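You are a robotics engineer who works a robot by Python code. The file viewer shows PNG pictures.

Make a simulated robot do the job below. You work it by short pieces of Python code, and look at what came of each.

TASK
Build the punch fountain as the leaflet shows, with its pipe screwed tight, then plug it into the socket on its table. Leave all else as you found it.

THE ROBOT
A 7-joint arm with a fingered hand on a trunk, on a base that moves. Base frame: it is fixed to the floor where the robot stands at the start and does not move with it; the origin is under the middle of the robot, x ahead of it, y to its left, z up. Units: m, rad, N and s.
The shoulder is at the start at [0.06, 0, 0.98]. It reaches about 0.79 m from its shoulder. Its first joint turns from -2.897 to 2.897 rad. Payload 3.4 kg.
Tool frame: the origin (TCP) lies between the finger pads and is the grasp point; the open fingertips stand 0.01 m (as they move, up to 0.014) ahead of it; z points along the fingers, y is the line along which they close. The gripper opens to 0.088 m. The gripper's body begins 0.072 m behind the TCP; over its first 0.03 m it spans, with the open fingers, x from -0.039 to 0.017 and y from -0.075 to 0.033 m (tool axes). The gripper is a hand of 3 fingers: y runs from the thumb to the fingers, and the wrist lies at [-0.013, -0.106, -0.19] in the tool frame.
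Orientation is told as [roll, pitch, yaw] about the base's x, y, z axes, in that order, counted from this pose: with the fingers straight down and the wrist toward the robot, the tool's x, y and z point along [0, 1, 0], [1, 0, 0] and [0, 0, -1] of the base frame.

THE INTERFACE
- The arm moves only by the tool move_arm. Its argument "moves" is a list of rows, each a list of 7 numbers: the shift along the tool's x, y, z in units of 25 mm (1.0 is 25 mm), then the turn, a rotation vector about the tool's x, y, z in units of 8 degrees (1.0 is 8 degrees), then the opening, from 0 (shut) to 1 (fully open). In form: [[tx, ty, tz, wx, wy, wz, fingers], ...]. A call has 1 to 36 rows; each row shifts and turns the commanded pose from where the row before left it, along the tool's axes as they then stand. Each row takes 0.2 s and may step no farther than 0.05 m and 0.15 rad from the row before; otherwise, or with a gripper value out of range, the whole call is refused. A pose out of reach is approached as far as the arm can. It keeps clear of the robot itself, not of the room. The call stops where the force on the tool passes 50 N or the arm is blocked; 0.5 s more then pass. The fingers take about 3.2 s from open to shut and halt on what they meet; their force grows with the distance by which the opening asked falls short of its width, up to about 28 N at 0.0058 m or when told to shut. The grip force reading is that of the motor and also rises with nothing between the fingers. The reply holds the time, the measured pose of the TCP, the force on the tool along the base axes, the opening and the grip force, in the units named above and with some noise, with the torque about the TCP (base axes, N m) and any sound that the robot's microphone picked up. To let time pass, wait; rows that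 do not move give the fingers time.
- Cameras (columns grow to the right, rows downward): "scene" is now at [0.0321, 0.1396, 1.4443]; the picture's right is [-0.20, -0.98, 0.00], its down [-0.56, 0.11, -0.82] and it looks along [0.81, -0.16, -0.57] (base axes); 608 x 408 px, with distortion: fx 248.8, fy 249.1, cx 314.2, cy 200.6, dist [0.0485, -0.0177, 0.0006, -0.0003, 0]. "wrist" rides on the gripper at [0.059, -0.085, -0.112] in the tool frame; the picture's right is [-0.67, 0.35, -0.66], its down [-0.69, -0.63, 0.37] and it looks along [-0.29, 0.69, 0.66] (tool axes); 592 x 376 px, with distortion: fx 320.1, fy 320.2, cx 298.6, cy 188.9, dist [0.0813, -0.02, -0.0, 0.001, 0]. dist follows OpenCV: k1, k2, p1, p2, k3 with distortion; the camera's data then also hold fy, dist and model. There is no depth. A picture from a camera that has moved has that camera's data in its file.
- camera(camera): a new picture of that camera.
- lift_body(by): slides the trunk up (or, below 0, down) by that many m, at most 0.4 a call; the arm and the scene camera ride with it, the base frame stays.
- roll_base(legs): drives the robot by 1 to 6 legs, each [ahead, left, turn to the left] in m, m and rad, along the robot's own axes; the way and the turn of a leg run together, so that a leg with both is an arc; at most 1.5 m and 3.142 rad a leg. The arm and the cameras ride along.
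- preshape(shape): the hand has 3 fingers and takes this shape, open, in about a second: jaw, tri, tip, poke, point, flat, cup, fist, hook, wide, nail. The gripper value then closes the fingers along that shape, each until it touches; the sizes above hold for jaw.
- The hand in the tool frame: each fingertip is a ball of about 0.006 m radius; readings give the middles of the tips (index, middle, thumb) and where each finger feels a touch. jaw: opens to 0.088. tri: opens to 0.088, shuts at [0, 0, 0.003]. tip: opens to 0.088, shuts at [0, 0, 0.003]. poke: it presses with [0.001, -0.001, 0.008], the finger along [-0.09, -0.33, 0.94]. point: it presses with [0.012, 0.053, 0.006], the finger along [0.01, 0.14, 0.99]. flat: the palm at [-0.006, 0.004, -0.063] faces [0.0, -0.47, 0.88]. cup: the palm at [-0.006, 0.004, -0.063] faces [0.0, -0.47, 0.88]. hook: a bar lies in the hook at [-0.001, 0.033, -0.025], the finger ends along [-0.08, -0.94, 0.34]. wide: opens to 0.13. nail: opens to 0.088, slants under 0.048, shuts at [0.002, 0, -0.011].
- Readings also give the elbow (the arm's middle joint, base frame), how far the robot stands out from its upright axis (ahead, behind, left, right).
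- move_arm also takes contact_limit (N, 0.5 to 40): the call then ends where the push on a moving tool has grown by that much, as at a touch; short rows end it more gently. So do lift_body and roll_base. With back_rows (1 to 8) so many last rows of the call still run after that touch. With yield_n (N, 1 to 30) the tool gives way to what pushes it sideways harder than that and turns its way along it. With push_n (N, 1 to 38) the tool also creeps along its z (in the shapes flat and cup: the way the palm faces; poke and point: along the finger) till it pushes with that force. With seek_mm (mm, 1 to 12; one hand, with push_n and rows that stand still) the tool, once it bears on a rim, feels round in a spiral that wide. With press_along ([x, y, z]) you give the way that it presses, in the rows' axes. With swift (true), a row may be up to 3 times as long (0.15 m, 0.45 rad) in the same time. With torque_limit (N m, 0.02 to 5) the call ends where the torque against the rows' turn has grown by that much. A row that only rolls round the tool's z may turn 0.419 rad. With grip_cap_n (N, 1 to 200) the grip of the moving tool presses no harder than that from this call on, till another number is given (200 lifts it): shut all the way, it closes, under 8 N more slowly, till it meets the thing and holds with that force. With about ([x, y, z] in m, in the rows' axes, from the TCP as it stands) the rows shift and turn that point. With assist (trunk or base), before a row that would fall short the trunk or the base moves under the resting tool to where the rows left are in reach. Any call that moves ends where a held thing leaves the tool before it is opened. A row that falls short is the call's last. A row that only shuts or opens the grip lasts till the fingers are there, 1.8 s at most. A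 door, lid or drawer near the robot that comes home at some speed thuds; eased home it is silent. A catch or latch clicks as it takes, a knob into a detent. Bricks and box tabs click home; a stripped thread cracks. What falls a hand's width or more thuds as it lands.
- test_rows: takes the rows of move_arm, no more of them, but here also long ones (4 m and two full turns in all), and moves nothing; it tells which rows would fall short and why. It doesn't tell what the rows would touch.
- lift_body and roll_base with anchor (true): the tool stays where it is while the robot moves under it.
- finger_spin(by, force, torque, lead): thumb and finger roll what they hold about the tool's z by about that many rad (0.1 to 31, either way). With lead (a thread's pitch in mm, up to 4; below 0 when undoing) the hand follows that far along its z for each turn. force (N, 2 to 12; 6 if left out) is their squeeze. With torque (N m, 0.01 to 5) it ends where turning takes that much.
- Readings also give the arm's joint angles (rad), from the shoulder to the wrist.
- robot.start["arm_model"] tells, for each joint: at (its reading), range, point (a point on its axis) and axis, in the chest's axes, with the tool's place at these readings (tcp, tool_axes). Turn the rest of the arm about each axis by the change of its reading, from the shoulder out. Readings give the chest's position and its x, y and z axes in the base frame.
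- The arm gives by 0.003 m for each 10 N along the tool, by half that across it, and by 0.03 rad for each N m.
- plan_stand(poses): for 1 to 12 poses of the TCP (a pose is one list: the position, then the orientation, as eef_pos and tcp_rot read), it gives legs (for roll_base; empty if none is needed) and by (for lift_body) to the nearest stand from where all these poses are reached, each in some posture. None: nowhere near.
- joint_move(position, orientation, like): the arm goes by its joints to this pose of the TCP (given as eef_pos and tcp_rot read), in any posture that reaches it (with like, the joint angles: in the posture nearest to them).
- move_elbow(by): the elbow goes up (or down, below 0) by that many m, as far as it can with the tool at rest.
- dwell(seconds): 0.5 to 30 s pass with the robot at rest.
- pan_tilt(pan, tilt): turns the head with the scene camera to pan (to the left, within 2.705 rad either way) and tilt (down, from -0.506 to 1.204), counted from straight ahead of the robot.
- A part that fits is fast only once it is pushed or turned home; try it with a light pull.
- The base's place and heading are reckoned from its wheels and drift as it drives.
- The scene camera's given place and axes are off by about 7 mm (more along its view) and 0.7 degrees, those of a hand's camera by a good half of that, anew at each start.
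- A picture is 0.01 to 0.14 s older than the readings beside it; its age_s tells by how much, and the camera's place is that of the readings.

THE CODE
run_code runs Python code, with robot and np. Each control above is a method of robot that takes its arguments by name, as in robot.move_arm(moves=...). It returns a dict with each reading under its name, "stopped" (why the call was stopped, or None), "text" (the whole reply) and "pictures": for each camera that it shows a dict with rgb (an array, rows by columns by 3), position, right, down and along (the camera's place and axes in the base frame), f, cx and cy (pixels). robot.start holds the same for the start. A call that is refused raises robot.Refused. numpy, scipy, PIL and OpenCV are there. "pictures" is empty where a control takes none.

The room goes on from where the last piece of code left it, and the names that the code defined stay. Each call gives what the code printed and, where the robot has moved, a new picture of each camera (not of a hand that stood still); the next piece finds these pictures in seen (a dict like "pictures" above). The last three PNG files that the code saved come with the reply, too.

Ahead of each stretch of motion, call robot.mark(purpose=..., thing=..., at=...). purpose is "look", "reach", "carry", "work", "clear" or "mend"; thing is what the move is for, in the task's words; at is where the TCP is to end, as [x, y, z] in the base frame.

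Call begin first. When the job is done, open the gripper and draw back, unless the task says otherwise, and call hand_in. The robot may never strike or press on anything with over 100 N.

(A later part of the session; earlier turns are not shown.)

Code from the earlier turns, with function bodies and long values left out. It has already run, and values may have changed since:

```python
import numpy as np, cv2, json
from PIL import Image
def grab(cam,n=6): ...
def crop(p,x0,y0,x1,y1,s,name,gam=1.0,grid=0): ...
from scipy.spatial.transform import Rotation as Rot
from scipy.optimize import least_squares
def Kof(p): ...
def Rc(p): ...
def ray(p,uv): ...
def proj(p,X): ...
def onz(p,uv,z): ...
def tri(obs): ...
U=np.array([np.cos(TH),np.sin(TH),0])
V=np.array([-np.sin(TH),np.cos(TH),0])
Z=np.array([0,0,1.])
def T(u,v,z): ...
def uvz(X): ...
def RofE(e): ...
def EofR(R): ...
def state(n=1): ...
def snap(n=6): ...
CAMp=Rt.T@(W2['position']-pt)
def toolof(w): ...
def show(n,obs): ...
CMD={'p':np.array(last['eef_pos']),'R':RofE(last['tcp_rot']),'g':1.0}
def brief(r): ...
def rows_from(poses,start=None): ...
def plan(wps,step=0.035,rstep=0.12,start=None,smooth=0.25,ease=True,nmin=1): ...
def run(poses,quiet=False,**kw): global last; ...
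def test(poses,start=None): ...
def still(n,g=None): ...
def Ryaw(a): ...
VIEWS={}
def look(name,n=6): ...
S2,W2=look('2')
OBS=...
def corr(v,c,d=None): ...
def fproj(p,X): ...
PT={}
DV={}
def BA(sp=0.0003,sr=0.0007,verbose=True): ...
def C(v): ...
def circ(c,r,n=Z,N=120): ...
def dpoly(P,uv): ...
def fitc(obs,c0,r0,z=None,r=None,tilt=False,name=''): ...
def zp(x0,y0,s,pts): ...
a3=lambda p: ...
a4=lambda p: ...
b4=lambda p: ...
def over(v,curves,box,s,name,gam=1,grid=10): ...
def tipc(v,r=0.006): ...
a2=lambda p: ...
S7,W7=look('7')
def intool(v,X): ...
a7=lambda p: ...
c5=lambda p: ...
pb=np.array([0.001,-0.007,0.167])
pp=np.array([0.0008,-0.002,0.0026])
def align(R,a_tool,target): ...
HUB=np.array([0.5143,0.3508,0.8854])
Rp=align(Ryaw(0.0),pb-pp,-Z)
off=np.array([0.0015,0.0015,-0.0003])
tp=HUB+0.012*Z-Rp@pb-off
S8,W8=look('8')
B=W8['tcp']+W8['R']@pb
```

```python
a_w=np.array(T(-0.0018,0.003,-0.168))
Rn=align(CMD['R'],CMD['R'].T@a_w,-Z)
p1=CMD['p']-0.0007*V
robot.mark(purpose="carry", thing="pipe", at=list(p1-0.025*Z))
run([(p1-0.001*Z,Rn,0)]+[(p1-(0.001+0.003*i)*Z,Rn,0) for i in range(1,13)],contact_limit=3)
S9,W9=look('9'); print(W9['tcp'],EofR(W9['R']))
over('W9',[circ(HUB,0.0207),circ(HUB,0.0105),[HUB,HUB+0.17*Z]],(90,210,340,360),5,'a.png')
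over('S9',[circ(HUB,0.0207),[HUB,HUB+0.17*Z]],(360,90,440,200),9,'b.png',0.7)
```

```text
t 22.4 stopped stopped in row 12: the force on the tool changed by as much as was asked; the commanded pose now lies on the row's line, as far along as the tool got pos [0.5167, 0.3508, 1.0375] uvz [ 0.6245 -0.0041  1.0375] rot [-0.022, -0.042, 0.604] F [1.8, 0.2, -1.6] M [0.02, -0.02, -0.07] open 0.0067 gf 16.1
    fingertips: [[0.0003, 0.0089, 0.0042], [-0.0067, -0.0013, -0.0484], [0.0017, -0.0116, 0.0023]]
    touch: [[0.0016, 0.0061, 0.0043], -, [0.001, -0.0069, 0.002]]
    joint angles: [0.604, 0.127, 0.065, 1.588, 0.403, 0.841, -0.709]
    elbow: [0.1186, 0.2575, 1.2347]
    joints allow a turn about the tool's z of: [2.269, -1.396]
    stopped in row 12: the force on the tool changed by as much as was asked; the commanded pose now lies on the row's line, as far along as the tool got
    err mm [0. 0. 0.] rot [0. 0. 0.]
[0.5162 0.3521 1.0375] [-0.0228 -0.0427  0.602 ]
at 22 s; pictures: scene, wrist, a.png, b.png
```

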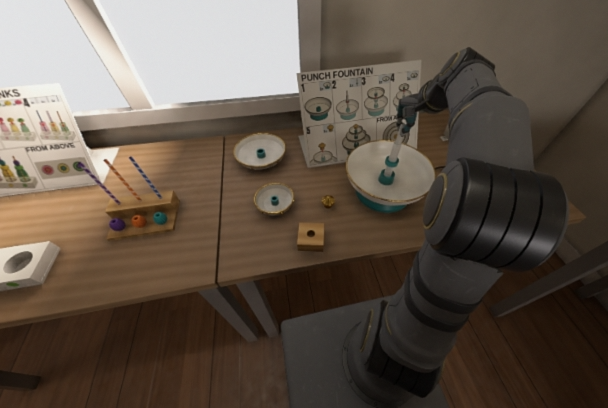

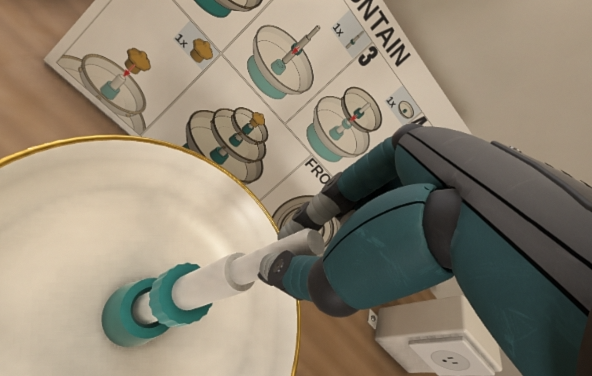

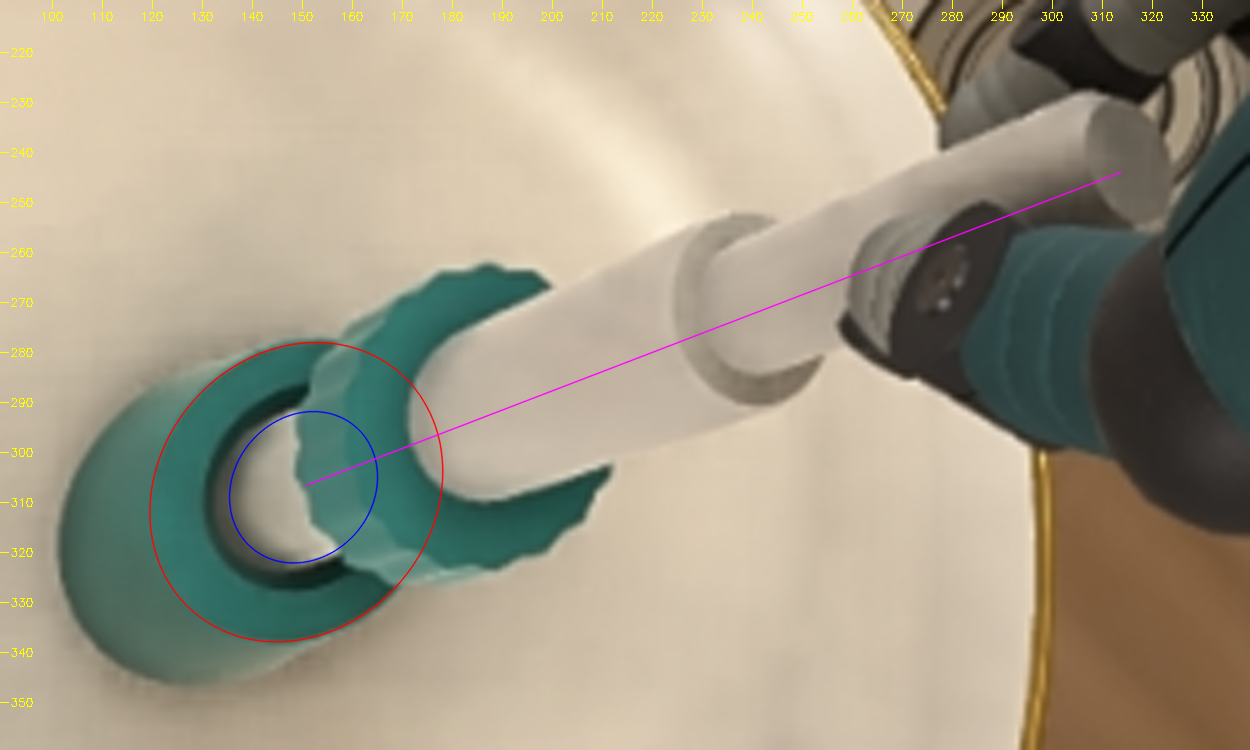

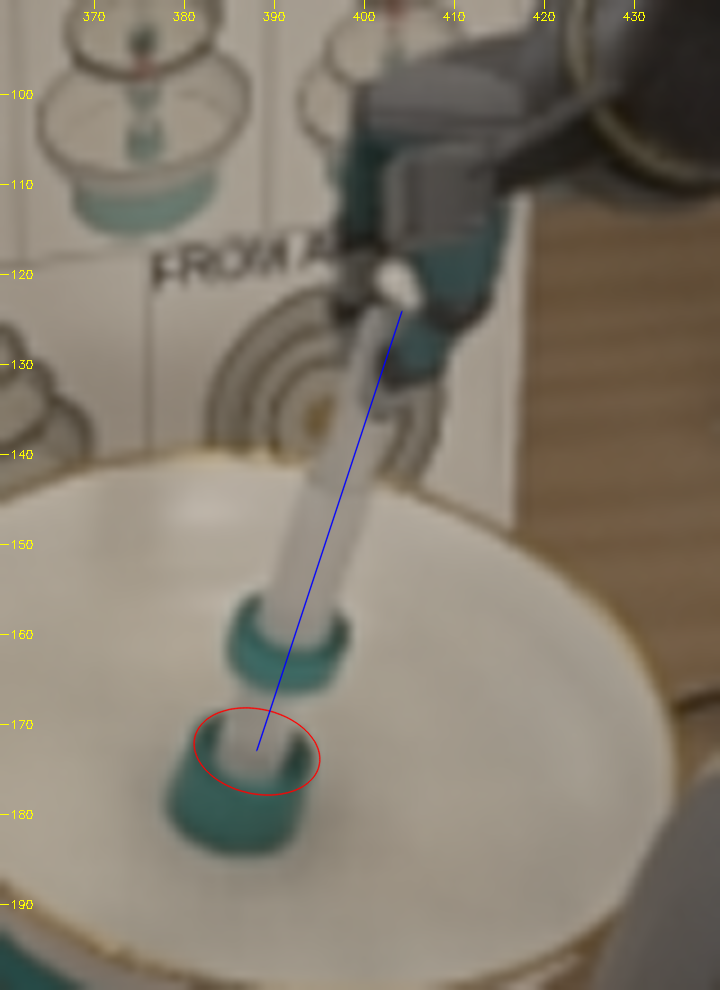

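```python
robot.mark(purpose="work", thing="pipe", at=list(CMD['p']))
CMD['R']=Rn; CMD['p']=np.r_[p1[:2],1.0385]
pq=CMD['p'].copy()
run(plan([(pq,Ryaw(0)@np.eye(3),0)],rstep=0.02,ease=False)+[(pq,Ryaw(0),0)]*3)
S10,W10=look('10'); print(W10['tcp'],EofR(W10['R']))
over('W10',[circ(HUB,0.0207),circ(HUB,0.0105),[HUB,HUB+0.17*Z]],(90,210,340,360),5,'a.png')
```

```text
t 23.6 stopped None pos [0.516, 0.3536, 1.037] uvz [ 0.6255 -0.0014  1.037 ] rot [-0.006, -0.004, 0.602] F [2.8, 1.8, -2.9] M [0.05, -0.07, -0.01] open 0.0087 gf 16.3
    mean force: [2.43, 1.64, -2.09]
    fingertips: [[0.0006, 0.0091, 0.0024], [-0.0067, -0.0013, -0.0484], [0.0017, -0.0116, 0.0023]]
    touch: [[0.0009, 0.0057, 0.0025], -, [0.0012, -0.0075, 0.0024]]
    joint angles: [0.595, 0.161, 0.063, 1.534, 0.372, 0.899, -0.668]
    elbow: [0.1247, 0.2573, 1.2336]
    joints allow a turn about the tool's z of: [2.269, -1.222]
    err mm [ 0.7697  4.4439 -1.5   ] rot [-0.0027 -0.0067 -0.001 ]
[0.5164 0.3536 1.0387] [-0.0015 -0.0014  0.6025]
at 24 s; pictures: scene, wrist, a.png
```

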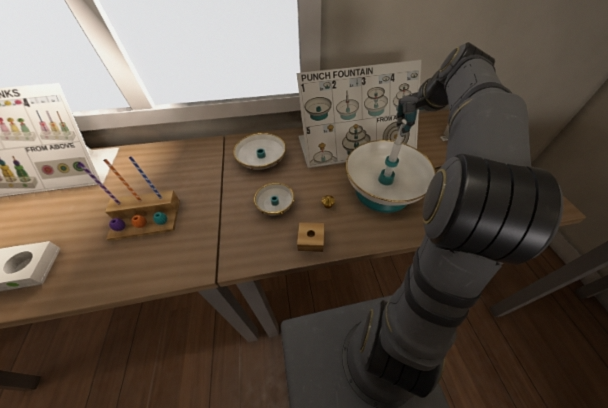

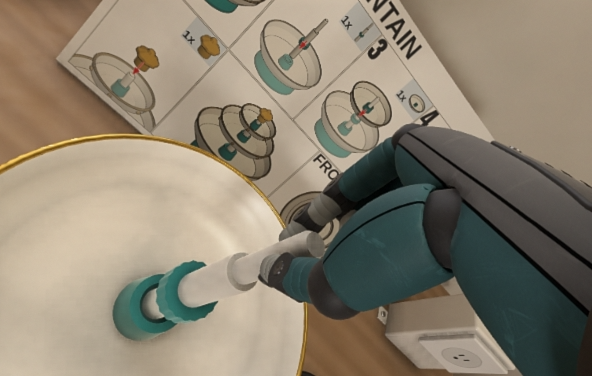

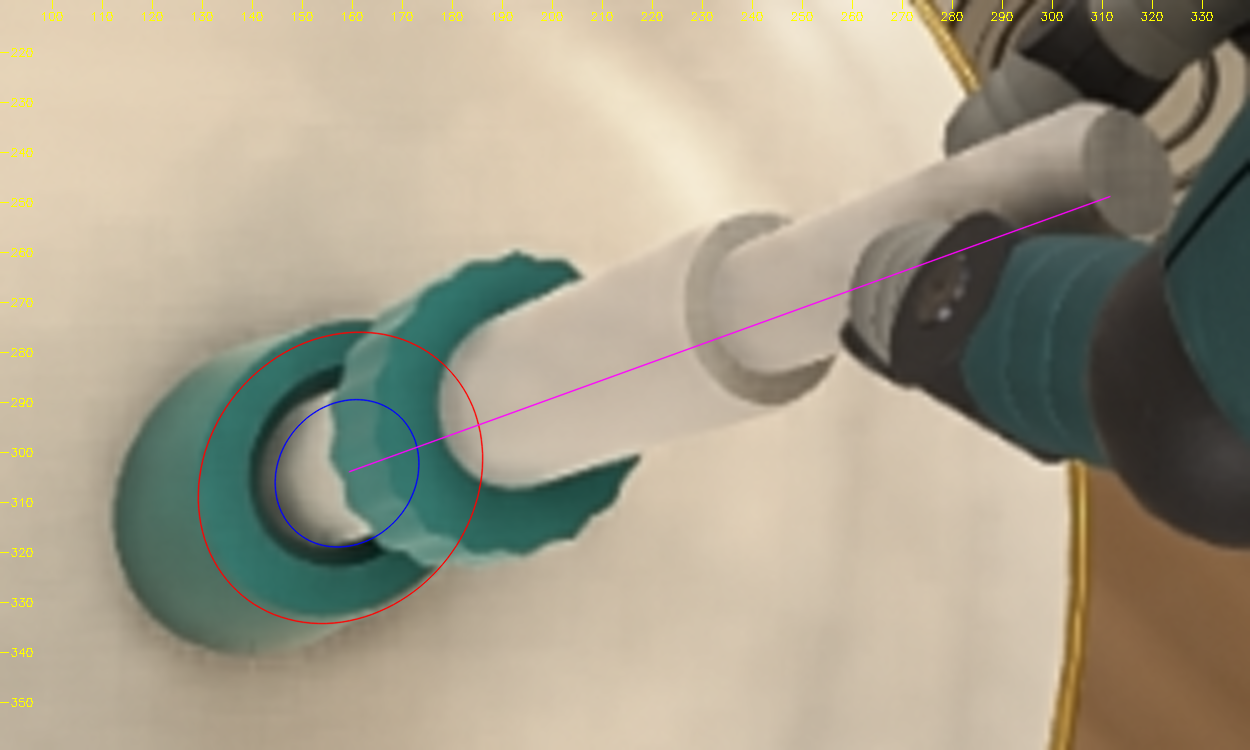

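```python
robot.mark(purpose="work", thing="pipe", at=list(CMD['p']-0.004*Z))
pq=CMD['p']+0.001*U-0.0015*Z
run([(pq,CMD['R'],0)]*3)
S11,W11=look('11')
last=robot.finger_spin(by=4.0,force=8,lead=2.0); brief(last)
S12,W12=look('12'); print(W12['tcp'],EofR(W12['R']))
over('W11',[circ(HUB,0.0207),circ(HUB,0.0105),[HUB,HUB+0.17*Z]],(90,210,340,360),5,'a.png')
over('W12',[circ(HUB,0.0207),circ(HUB,0.0105),[HUB,HUB+0.17*Z]],(90,210,340,360),5,'b.png')
```

```text
t 24.5 stopped None pos [0.516, 0.3538, 1.0367] uvz [ 0.6256 -0.0012  1.0367] rot [-0.006, -0.004, 0.602] F [1.4, 1.2, -0.5] M [0.02, -0.04, -0.04] open 0.0088 gf 16.3
    mean force: [1.54, 0.71, -0.45]
    fingertips: [[0.0006, 0.0091, 0.0024], [-0.0067, -0.0013, -0.0484], [0.0012, -0.0113, 0.0016]]
    touch: [[0.0014, 0.0055, 0.0029], -, [-0.0004, -0.0082, 0.002]]
    joint angles: [0.595, 0.162, 0.063, 1.534, 0.37, 0.897, -0.665]
    elbow: [0.126, 0.2506, 1.2304]
    joints allow a turn about the tool's z of: [2.269, -1.222]
    err mm [-0.0539  4.0768 -0.3   ] rot [-0.0027 -0.0067 -0.001 ]
t 48.9 stopped None pos [0.5155, 0.3531, 1.0277] uvz [ 0.6248 -0.0015  1.0277] rot [0.002, 0.003, -0.054] F [0.1, 0.3, 0.6] M [-0.02, -0.02, 0.03] open 0.0164 gf 0.0
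    mean force: [1.48, -0.1, 1.58]
    fingertips: [[0.0012, 0.0124, 0.0029], [-0.0067, -0.0013, -0.0484], [-0.0029, -0.014, 0.0023]]
    joint angles: [0.309, 0.106, -0.061, 1.628, -0.248, 0.801, 0.428]
    elbow: [0.1076, 0.2653, 1.2361]
    fingers rolled: 3.997
    strokes: 5
[0.5152 0.352  1.0281] [ 0.0029  0.0012 -0.0532]
at 49 s; pictures: scene, wrist, a.png, b.png
```

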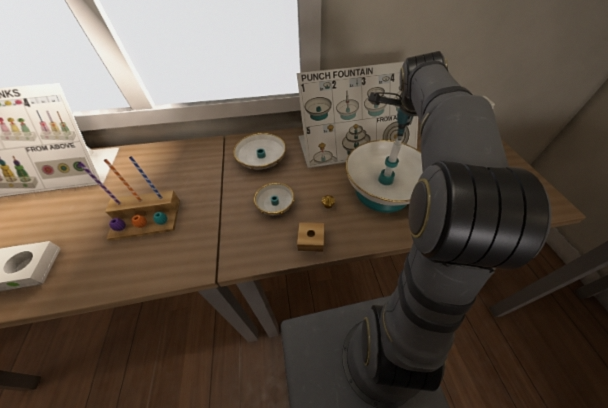

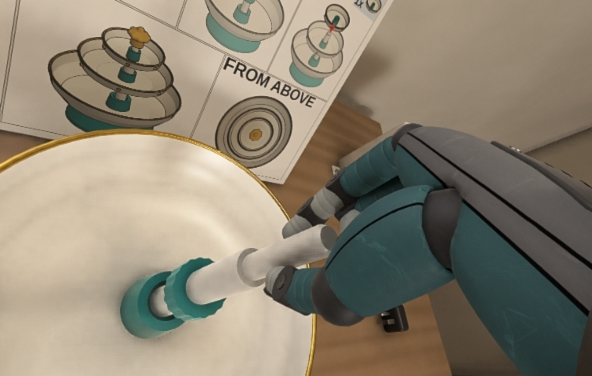

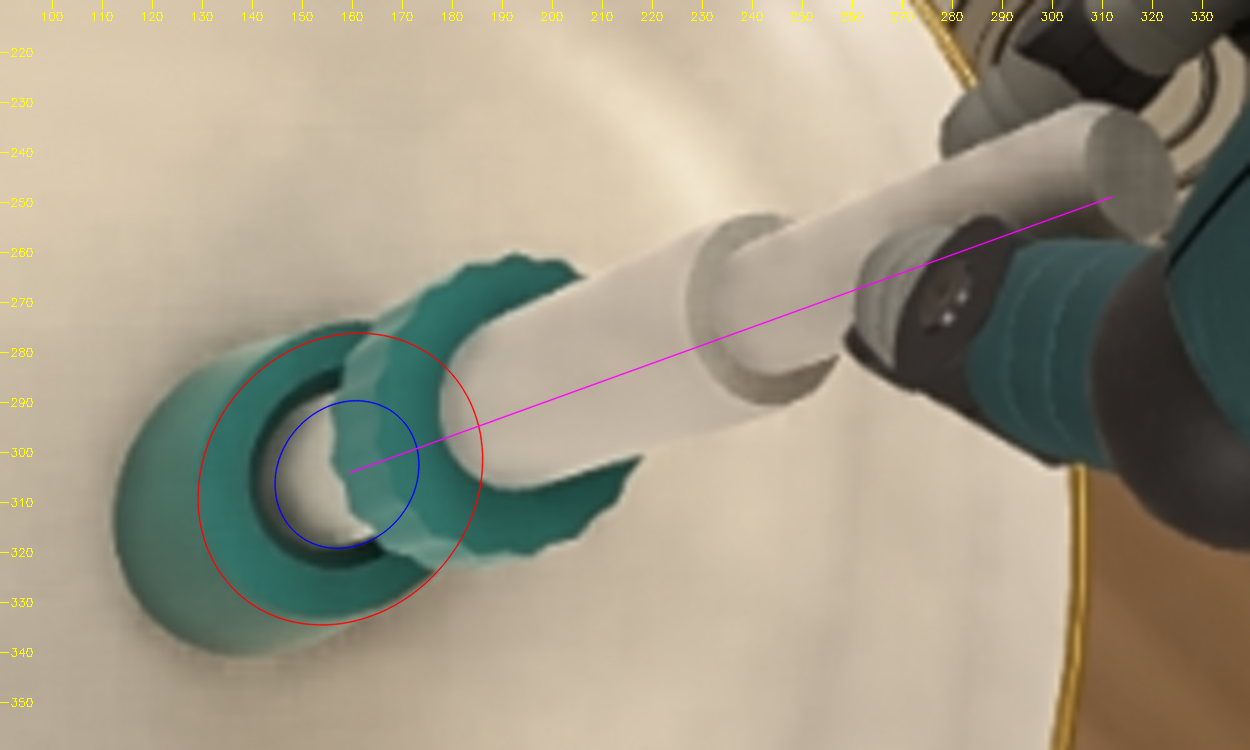

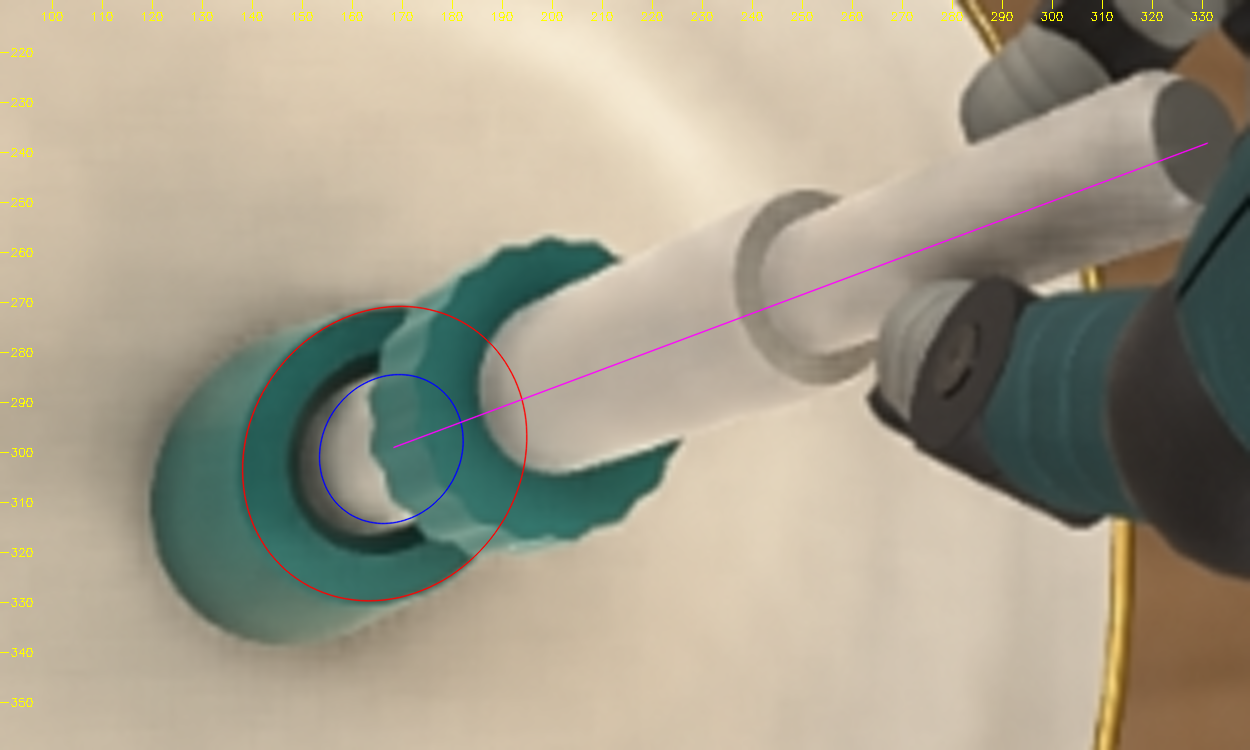

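```python
def ring(v,pts,r,z0,name):
    c,_,_=fitc({v:a7(pts)},np.r_[HUB[:2],z0],r,r=r,name=name); return c
ring('W11',[(686,300),(695,255),(722,222),(758,212),(790,218),(697,355),(728,390),(768,405),(805,392),(830,365)],0.0105,1.0,'sh11')
ring('W12',[(736,275),(745,232),(772,200),(805,189),(835,197),(748,332),(780,370),(820,384),(855,372),(872,355)],0.0105,1.0,'sh12')
def zaxis(v,uv,c=None):
    c=HUB if c is None else c
    zs=np.linspace(0.85,1.15,3001); P=fproj(C(v),np.c_[np.full_like(zs,c[0]),np.full_like(zs,c[1]),zs]); d=np.linalg.norm(P-uv,axis=1); return zs[d.argmin()].round(4),d.min().round(1)
print(zaxis('W11',(315.3,243.5)),zaxis('W12',(328.8,237.8)))
print(zaxis('W11',(192.5,290.5)),zaxis('W12',(201,287.3)))
im=np.hstack([crop(VIEWS[k],370,110,420,190,10,None,0.7,10) for k in ('S11','S12')]); Image.fromarray(im).save('a.png')
crop(W12,30,0,360,180,4,'b.png')
CMD['p']=np.array(last['eef_pos']);CMD['R']=RofE(last['tcp_rot']);CMD['g']=0.19
for a in (-1.4,-1.7,-1.9,1.0,1.3,1.5):
    print(a,robot.test_rows(moves=[[0,0,0,0,0,a/10/np.radians(8),0.3]]*10)['text'].split('\n')[0])
```

```text
sh11 c [0.519  0.3521 0.9953] uvz [ 0.6272 -0.0043  0.9953] r 0.0105 n [0. 0. 1.] rms 0.21
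sh12 c [0.5187 0.3477 0.9908] uvz [ 0.6244 -0.0078  0.9908] r 0.0105 n [0. 0. 1.] rms 0.21
(np.float64(1.0583), np.float64(3.8)) (np.float64(1.0544), np.float64(0.9))
(np.float64(0.9419), np.float64(1.2)) (np.float64(0.9381), np.float64(0.8))
-1.4 every row is in reach
-1.7 every row is in reach
-1.9 every row is in reach
1.0 every row is in reach
1.3 every row is in reach
1.5 every row is in reach
at 49 s; pictures: scene, wrist, a.png, b.png
```

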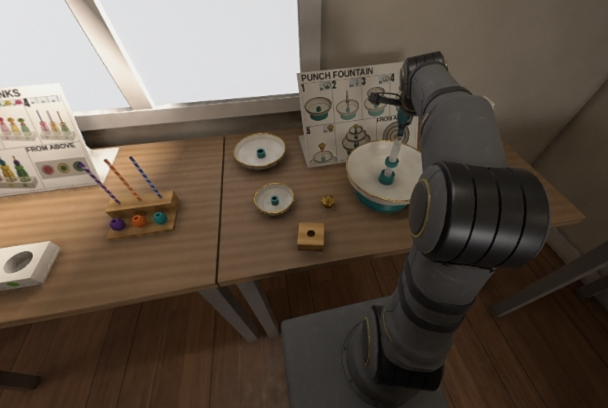

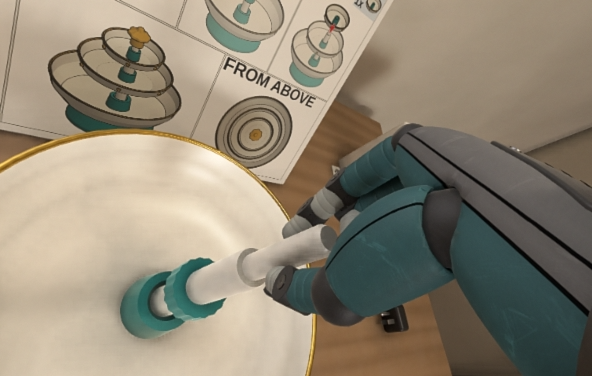

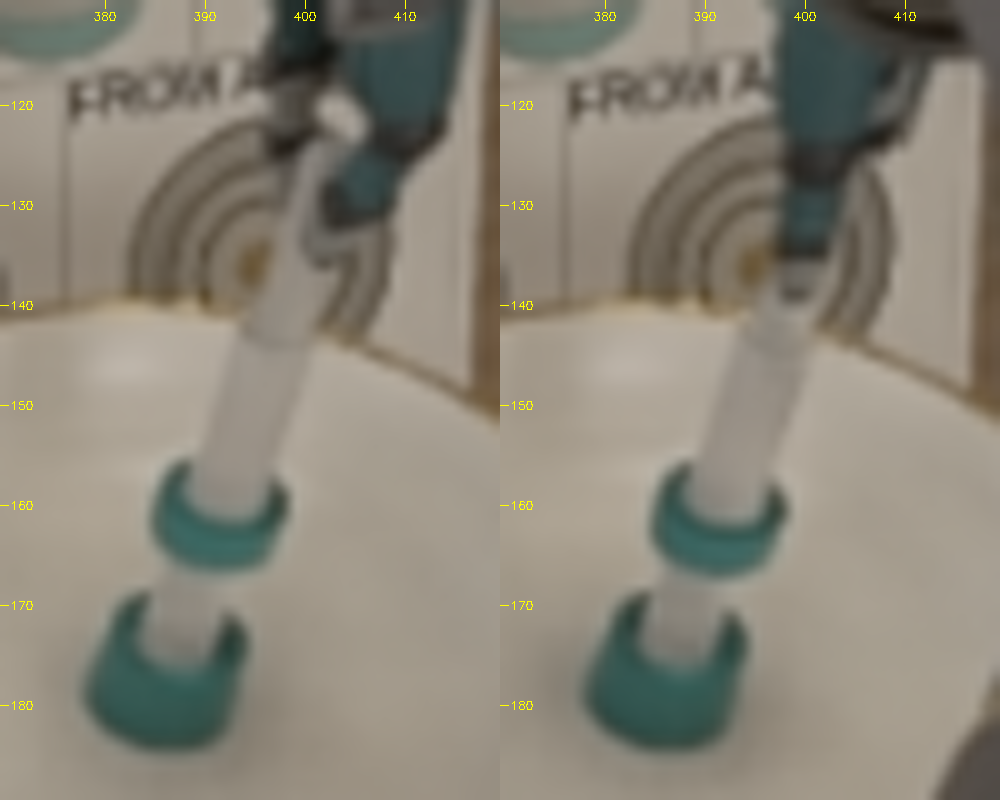

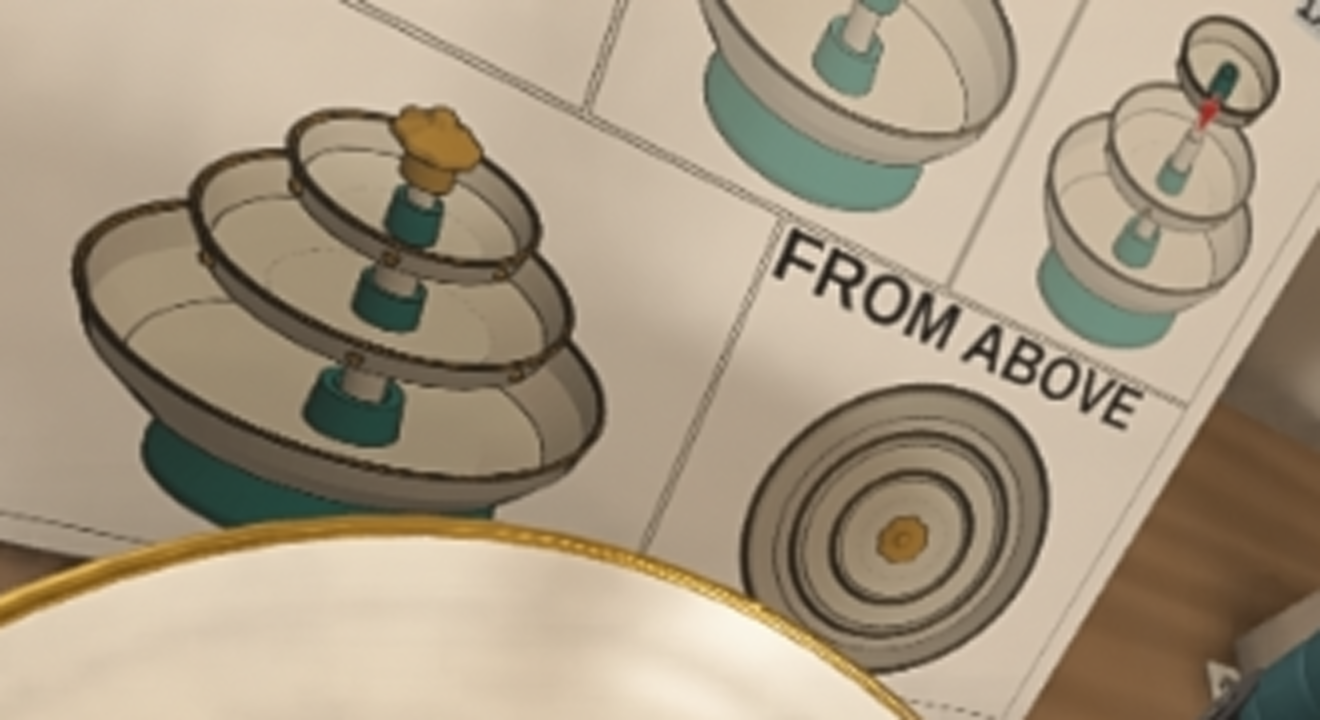

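```python
def shift(a,b,box):
    x0,y0,x1,y1=box
    f=lambda p:(p['rgb'][...,1]-p['rgb'][...,0])/p['rgb'][150:190,355:375].mean()
    A,Bm=f(a),f(b); from scipy.ndimage import map_coordinates
    yy,xx=np.mgrid[y0:y1,x0:x1]
    s=least_squares(lambda d:(map_coordinates(Bm,[yy+d[1],xx+d[0]],order=3)*d[2]+d[3]-A[y0:y1,x0:x1]).ravel(),[0,0,1,0]); return s.x[:2].round(2)
def sank(k): print(k,'collar',shift(VIEWS['S11'],VIEWS[k],(383,153,401,167)),'hub',shift(VIEWS['S11'],VIEWS[k],(375,176,397,188)))
sank('S12'); print('px per mm',fproj(C('S2'),HUB+0.05*Z)-fproj(C('S2'),HUB+0.051*Z))
def roll(a,step,dz=0,g=None,g1=None):
    n=int(np.ceil(abs(a)/step)); g=CMD['g'] if g is None else g; g1=g if g1 is None else g1
    return [(CMD['p']+CMD['R'][:,2]*dz*i/n,CMD['R']@Rot.from_rotvec([0,0,a*i/n]).as_matrix(),g+(g1-g)*i/n) for i in range(1,n+1)]
robot.mark(purpose="work", thing="pipe", at=list(CMD['p']))
last=robot.preshape(shape='tri'); brief(last); CMD['g']=1.0
run(roll(-1.55,0.18,g=0.8,g1=0.3))
S13,W13=look('13'); print(W13['tcp'],EofR(W13['R']))
over('W13',[circ(HUB,0.0207),circ(HUB,0.0105),[HUB,HUB+0.17*Z]]+tipc('W13'),(100,190,360,350),5,'a.png')
```

```text
S12 collar [-0.1   0.49] hub [-0.01 -0.07]
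px per mm [[-0.086   0.2622]]
t 49.8 stopped None pos [0.5159, 0.3535, 1.0274] uvz [ 0.6254 -0.0014  1.0274] rot [0.0, 0.001, -0.054] F [-0.1, 0.3, -0.3] M [0.0, 0.01, 0.01] open 0.0784 gf 0.0
    fingertips: [[0.006, 0.0487, 0.0031], [-0.0081, 0.0412, 0.0051], [0.0002, -0.0479, 0.0016]]
    joint angles: [0.309, 0.106, -0.061, 1.63, -0.248, 0.801, 0.428]
    elbow: [0.1076, 0.2653, 1.2361]
t 53.1 stopped None pos [0.5152, 0.3535, 1.0284] uvz [ 0.6248 -0.001   1.0284] rot [-0.003, 0.002, 1.493] F [0.7, 0.9, 0.2] M [-0.01, 0.02, 0.01] open 0.0276 gf 0.0
    fingertips: [[0.0067, 0.0184, 0.0034], [-0.007, 0.0187, 0.0025], [0.0002, -0.0196, 0.0015]]
    joint angles: [0.695, 0.525, 0.11, 1.059, 0.586, 1.501, -1.497]
    elbow: [0.2103, 0.2433, 1.1864]
    joints allow a turn about the tool's z of: [3.142, -0.349]
    err mm [-0.3  0.4  0.7] rot [-0.0044 -0.0057 -0.003 ]
[0.5144 0.3545 1.0307] [0.0011 0.0025 1.4935]
at 53 s; pictures: scene, wrist, a.png
```

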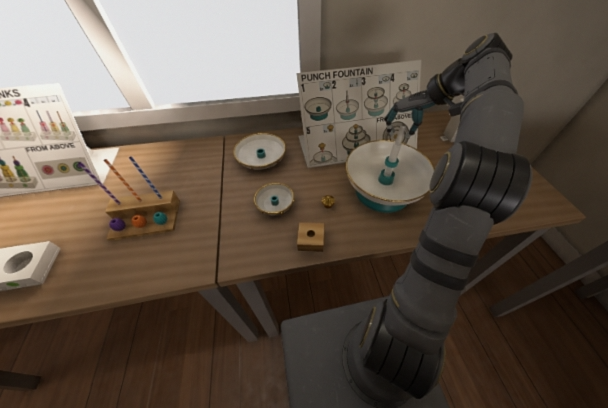

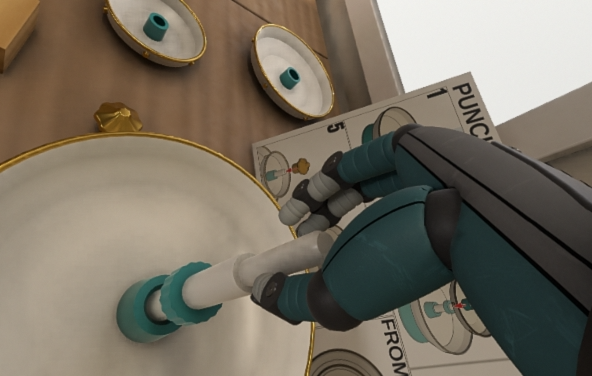

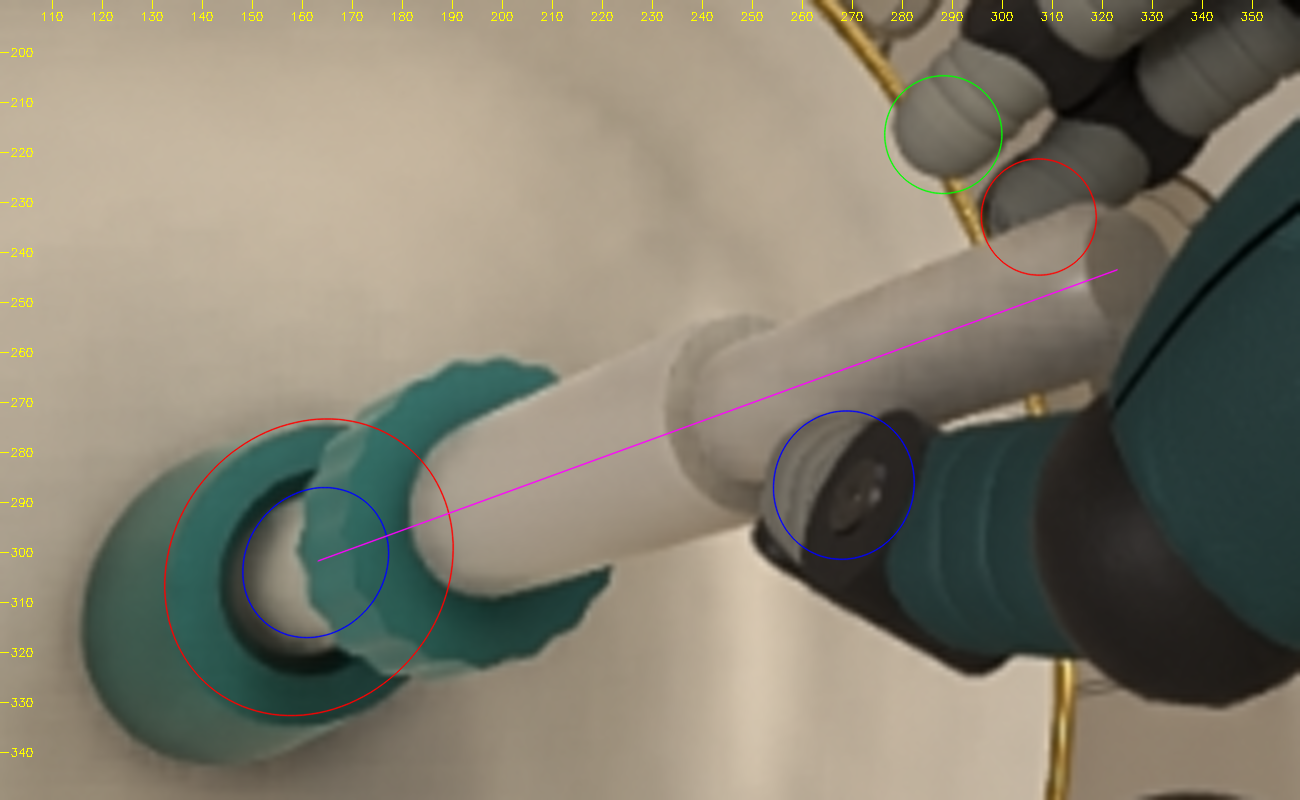

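```python
pq=CMD['p']+np.array([-0.0003,-0.0015,0])
run([(pq,CMD['R'],0.25),(pq,CMD['R'],0),(pq,CMD['R'],0),(pq,CMD['R'],0)],grip_cap_n=18)
S14,W14=look('14')
run(roll(2.8,0.14,dz=0.0013,g=0),torque_limit=0.12)
S15,W15=look('15'); sank('S15')
over('W15',[circ(HUB,0.0207),circ(HUB,0.0105),[HUB,HUB+0.17*Z]],(100,190,360,350),5,'a.png')
```

```text
t 55.5 stopped None pos [0.5145, 0.3514, 1.0291] uvz [ 0.623  -0.0024  1.0291] rot [0.0, 0.002, 1.495] F [-1.8, -1.1, 1.0] M [0.02, 0.0, 0.05] open 0.0065 gf 12.9
    mean force: [-1.09, -0.2, 0.07]
    fingertips: [[0.0082, 0.0042, 0.0034], [-0.0085, 0.0078, 0.0031], [-0.0003, -0.0115, 0.0013]]
    touch: [[0.0043, 0.0025, 0.0025], [-0.0056, 0.0049, 0.0029], [-0.0007, -0.0084, 0.002]]
    joint angles: [0.698, 0.525, 0.108, 1.061, 0.586, 1.503, -1.501]
    elbow: [0.2094, 0.2406, 1.1876]
    joints allow a turn about the tool's z of: [3.142, -0.349]
    err mm [-0.7 -0.2  1.4] rot [-0.0042 -0.0027 -0.001 ]
t 60.1 stopped None pos [0.5171, 0.3527, 1.0274] uvz [ 0.6259 -0.0028  1.0274] rot [-0.002, 0.0, -1.299] F [2.2, 0.9, 1.7] M [-0.04, 0.06, 0.0] open 0.0035 gf 15.9
    fingertips: [[0.0077, 0.0057, 0.0042], [-0.0083, 0.0083, 0.0023], [-0.0016, -0.0098, 0.0017]]
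    touch: [[0.0065, 0.0039, 0.0037], [-0.0052, 0.0064, 0.0082], [-0.0008, -0.0057, 0.0012]]
    joint angles: [0.063, 0.536, -0.201, 1.056, -0.543, 1.634, 1.669]
    elbow: [0.1918, 0.3303, 1.1886]
    joints allow a turn about the tool's z of: [0.349, -3.142]
    err mm [1.9038 1.0972 1.    ] rot [-0.0027 -0.001   0.005 ]
S15 collar [-4.5  -2.62] hub [-2.42  1.48]
at 60 s; pictures: scene, wrist, a.png
```

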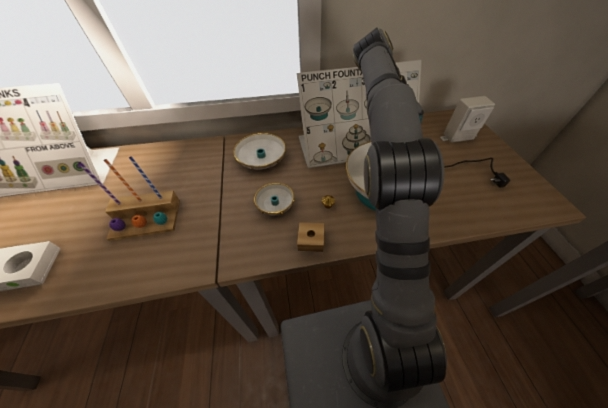

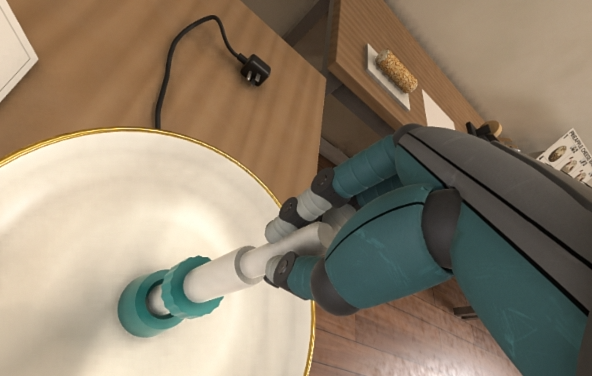

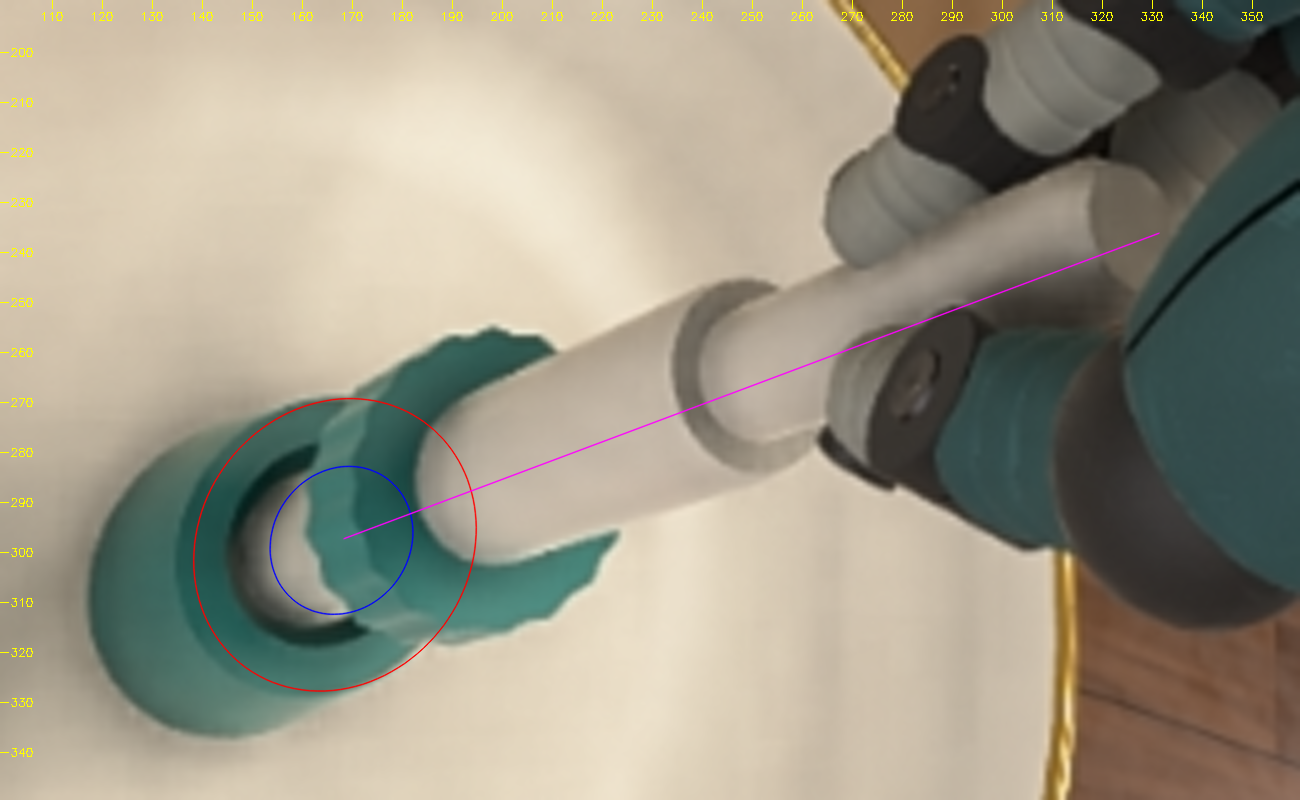

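```python
def stroke(n,back=2.8,fwd=2.8):
    run(still(1,0.33)+roll(-back,0.28,g=0.33),quiet=True)
    look(f'{n}a'); sank(f'S{n}a')
    run(still(3,0.0),quiet=True); print('closed',last['contact_force'],last['moment'],last['gripper_force'])
    look(f'{n}b')
    r=run(roll(fwd,0.14,dz=0.0013*fwd/2.8,g=0),torque_limit=0.12)
    look(f'{n}c')
    im=np.vstack([crop(VIEWS[f'W{n}{k}'],100,210,360,350,4,None,1,20) for k in 'bc']); Image.fromarray(im).save('a.png')
    return r
r=stroke(16)
```

```text
S16a collar [-0.29  0.77] hub [-0.07 -0.07]
closed [-4.2, -1.4, 0.5] [0.0, -0.01, 0.0] 17.9
t 71.2 stopped None pos [0.5166, 0.3534, 1.0247] uvz [ 0.6259 -0.0019  1.0247] rot [0.009, -0.004, -1.295] F [5.4, 4.9, 2.7] M [-0.07, 0.07, 0.04] open 0.0061 gf 17.1
    fingertips: [[0.0081, 0.0046, 0.0017], [-0.0085, 0.0096, 0.0027], [-0.0008, -0.0078, 0.0007]]
    touch: [[0.0046, 0.003, 0.0018], [-0.0053, 0.008, 0.0071], [-0.0026, -0.0037, 0.0008]]
    joint angles: [0.073, 0.527, -0.175, 1.072, -0.557, 1.621, 1.688]
    elbow: [0.1897, 0.3269, 1.1883]
    joints allow a turn about the tool's z of: [0.349, -3.316]
    err mm [ 1.4075  1.7944 -0.4   ] rot [-0.0036 -0.0126  0.009 ]
at 71 s; pictures: scene, wrist, a.png
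```

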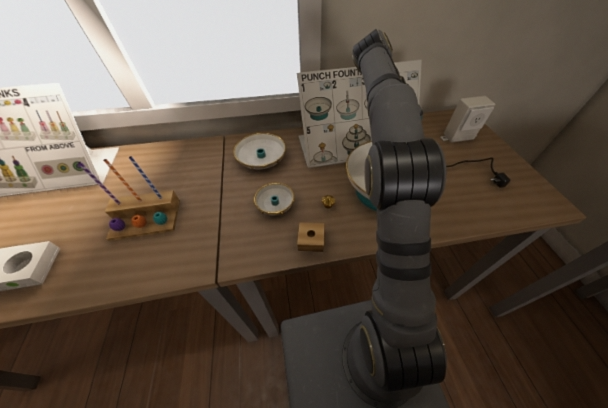

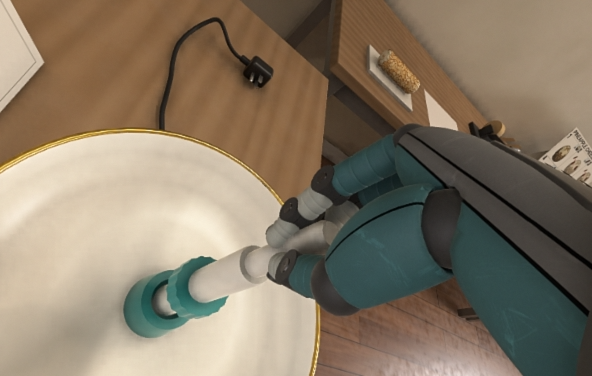

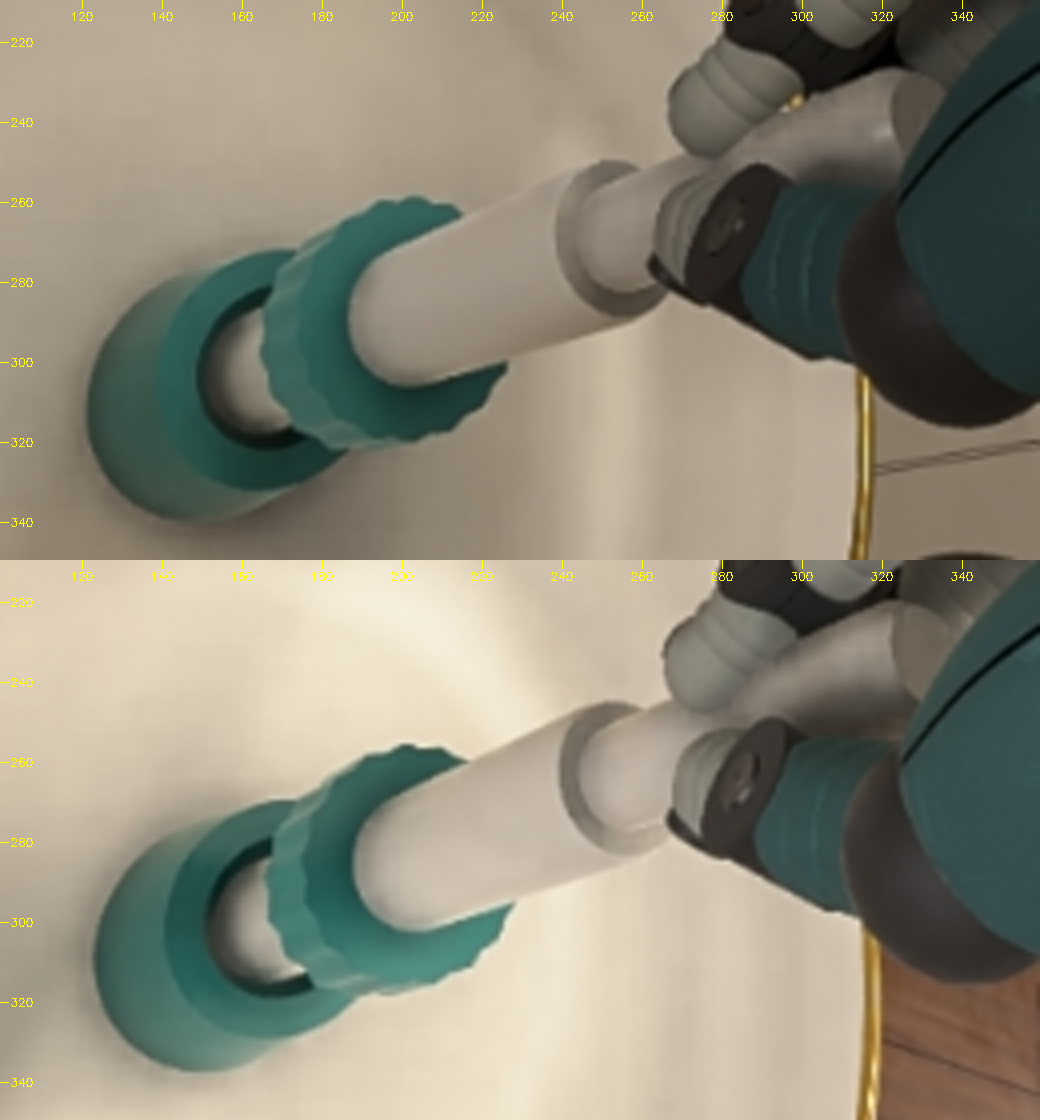

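```python
AX=CMD['p']+np.array([0.0002,0.0004,0]); OFF=np.array([0.0011,-0.0004,0])
def roll2(a,step,dz=0,g=0):
    n=int(np.ceil(abs(a)/step-1e-6)); out=[]
    for i in range(1,n+1):
        R=RofE([0,0,EofR(CMD['R'])[2]-a*i/n]); out.append((np.r_[AX[:2],CMD['p'][2]-dz*i/n]+R@OFF,R,g))
    return out
def stroke(n,back=2.8,fwd=2.8):
    run(still(1,0.33)+roll2(-back,0.28,dz=-0.001,g=0.33),quiet=True)
    look(f'{n}a'); sank(f'S{n}a')
    run(still(3,0.0),quiet=True); print('closed',last['contact_force'],last['moment'],last['gripper_force'],last['fingertips'])
    look(f'{n}b')
    r=run(roll2(fwd,0.14,dz=0.0011*fwd/2.8,g=0),torque_limit=0.12)
    look(f'{n}c')
    im=np.vstack([crop(VIEWS[f'W{n}{k}'],100,210,360,350,4,None,1,20) for k in 'bc']); Image.fromarray(im).save('a.png')
    return r
r=stroke(17)
```

```text
S17a collar [-0.37  0.88] hub [-0.01 -0.17]
closed [-3.5, -2.8, 0.2] [0.02, 0.0, 0.03] 14.5 [[0.0077, 0.0045, 0.0013], [-0.0087, 0.0098, 0.0037], [0.0, -0.0092, 0.0029]]
t 83.4 stopped None pos [0.5174, 0.3539, 1.024] uvz [ 0.6269 -0.0019  1.024 ] rot [-0.001, -0.01, -1.301] F [-1.2, 4.4, 0.7] M [-0.1, 0.1, 0.0] open 0.0036 gf 17.9
    fingertips: [[0.0093, 0.0049, 0.0034], [-0.0088, 0.0099, 0.0036], [0.0015, -0.0068, 0.0023]]
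    touch: [[0.0067, 0.0052, 0.0029], [-0.0049, 0.0074, 0.0077], [-0.0001, -0.0041, 0.0022]]
    joint angles: [0.042, 0.545, -0.227, 1.056, -0.534, 1.63, 1.674]
    elbow: [0.1919, 0.3336, 1.1861]
    joints allow a turn about the tool's z of: [0.349, -3.142]
    err mm [ 1.0519  1.2185 -1.    ] rot [-0.0099 -0.0017  0.003 ]
at 83 s; pictures: scene, wrist, a.png
```

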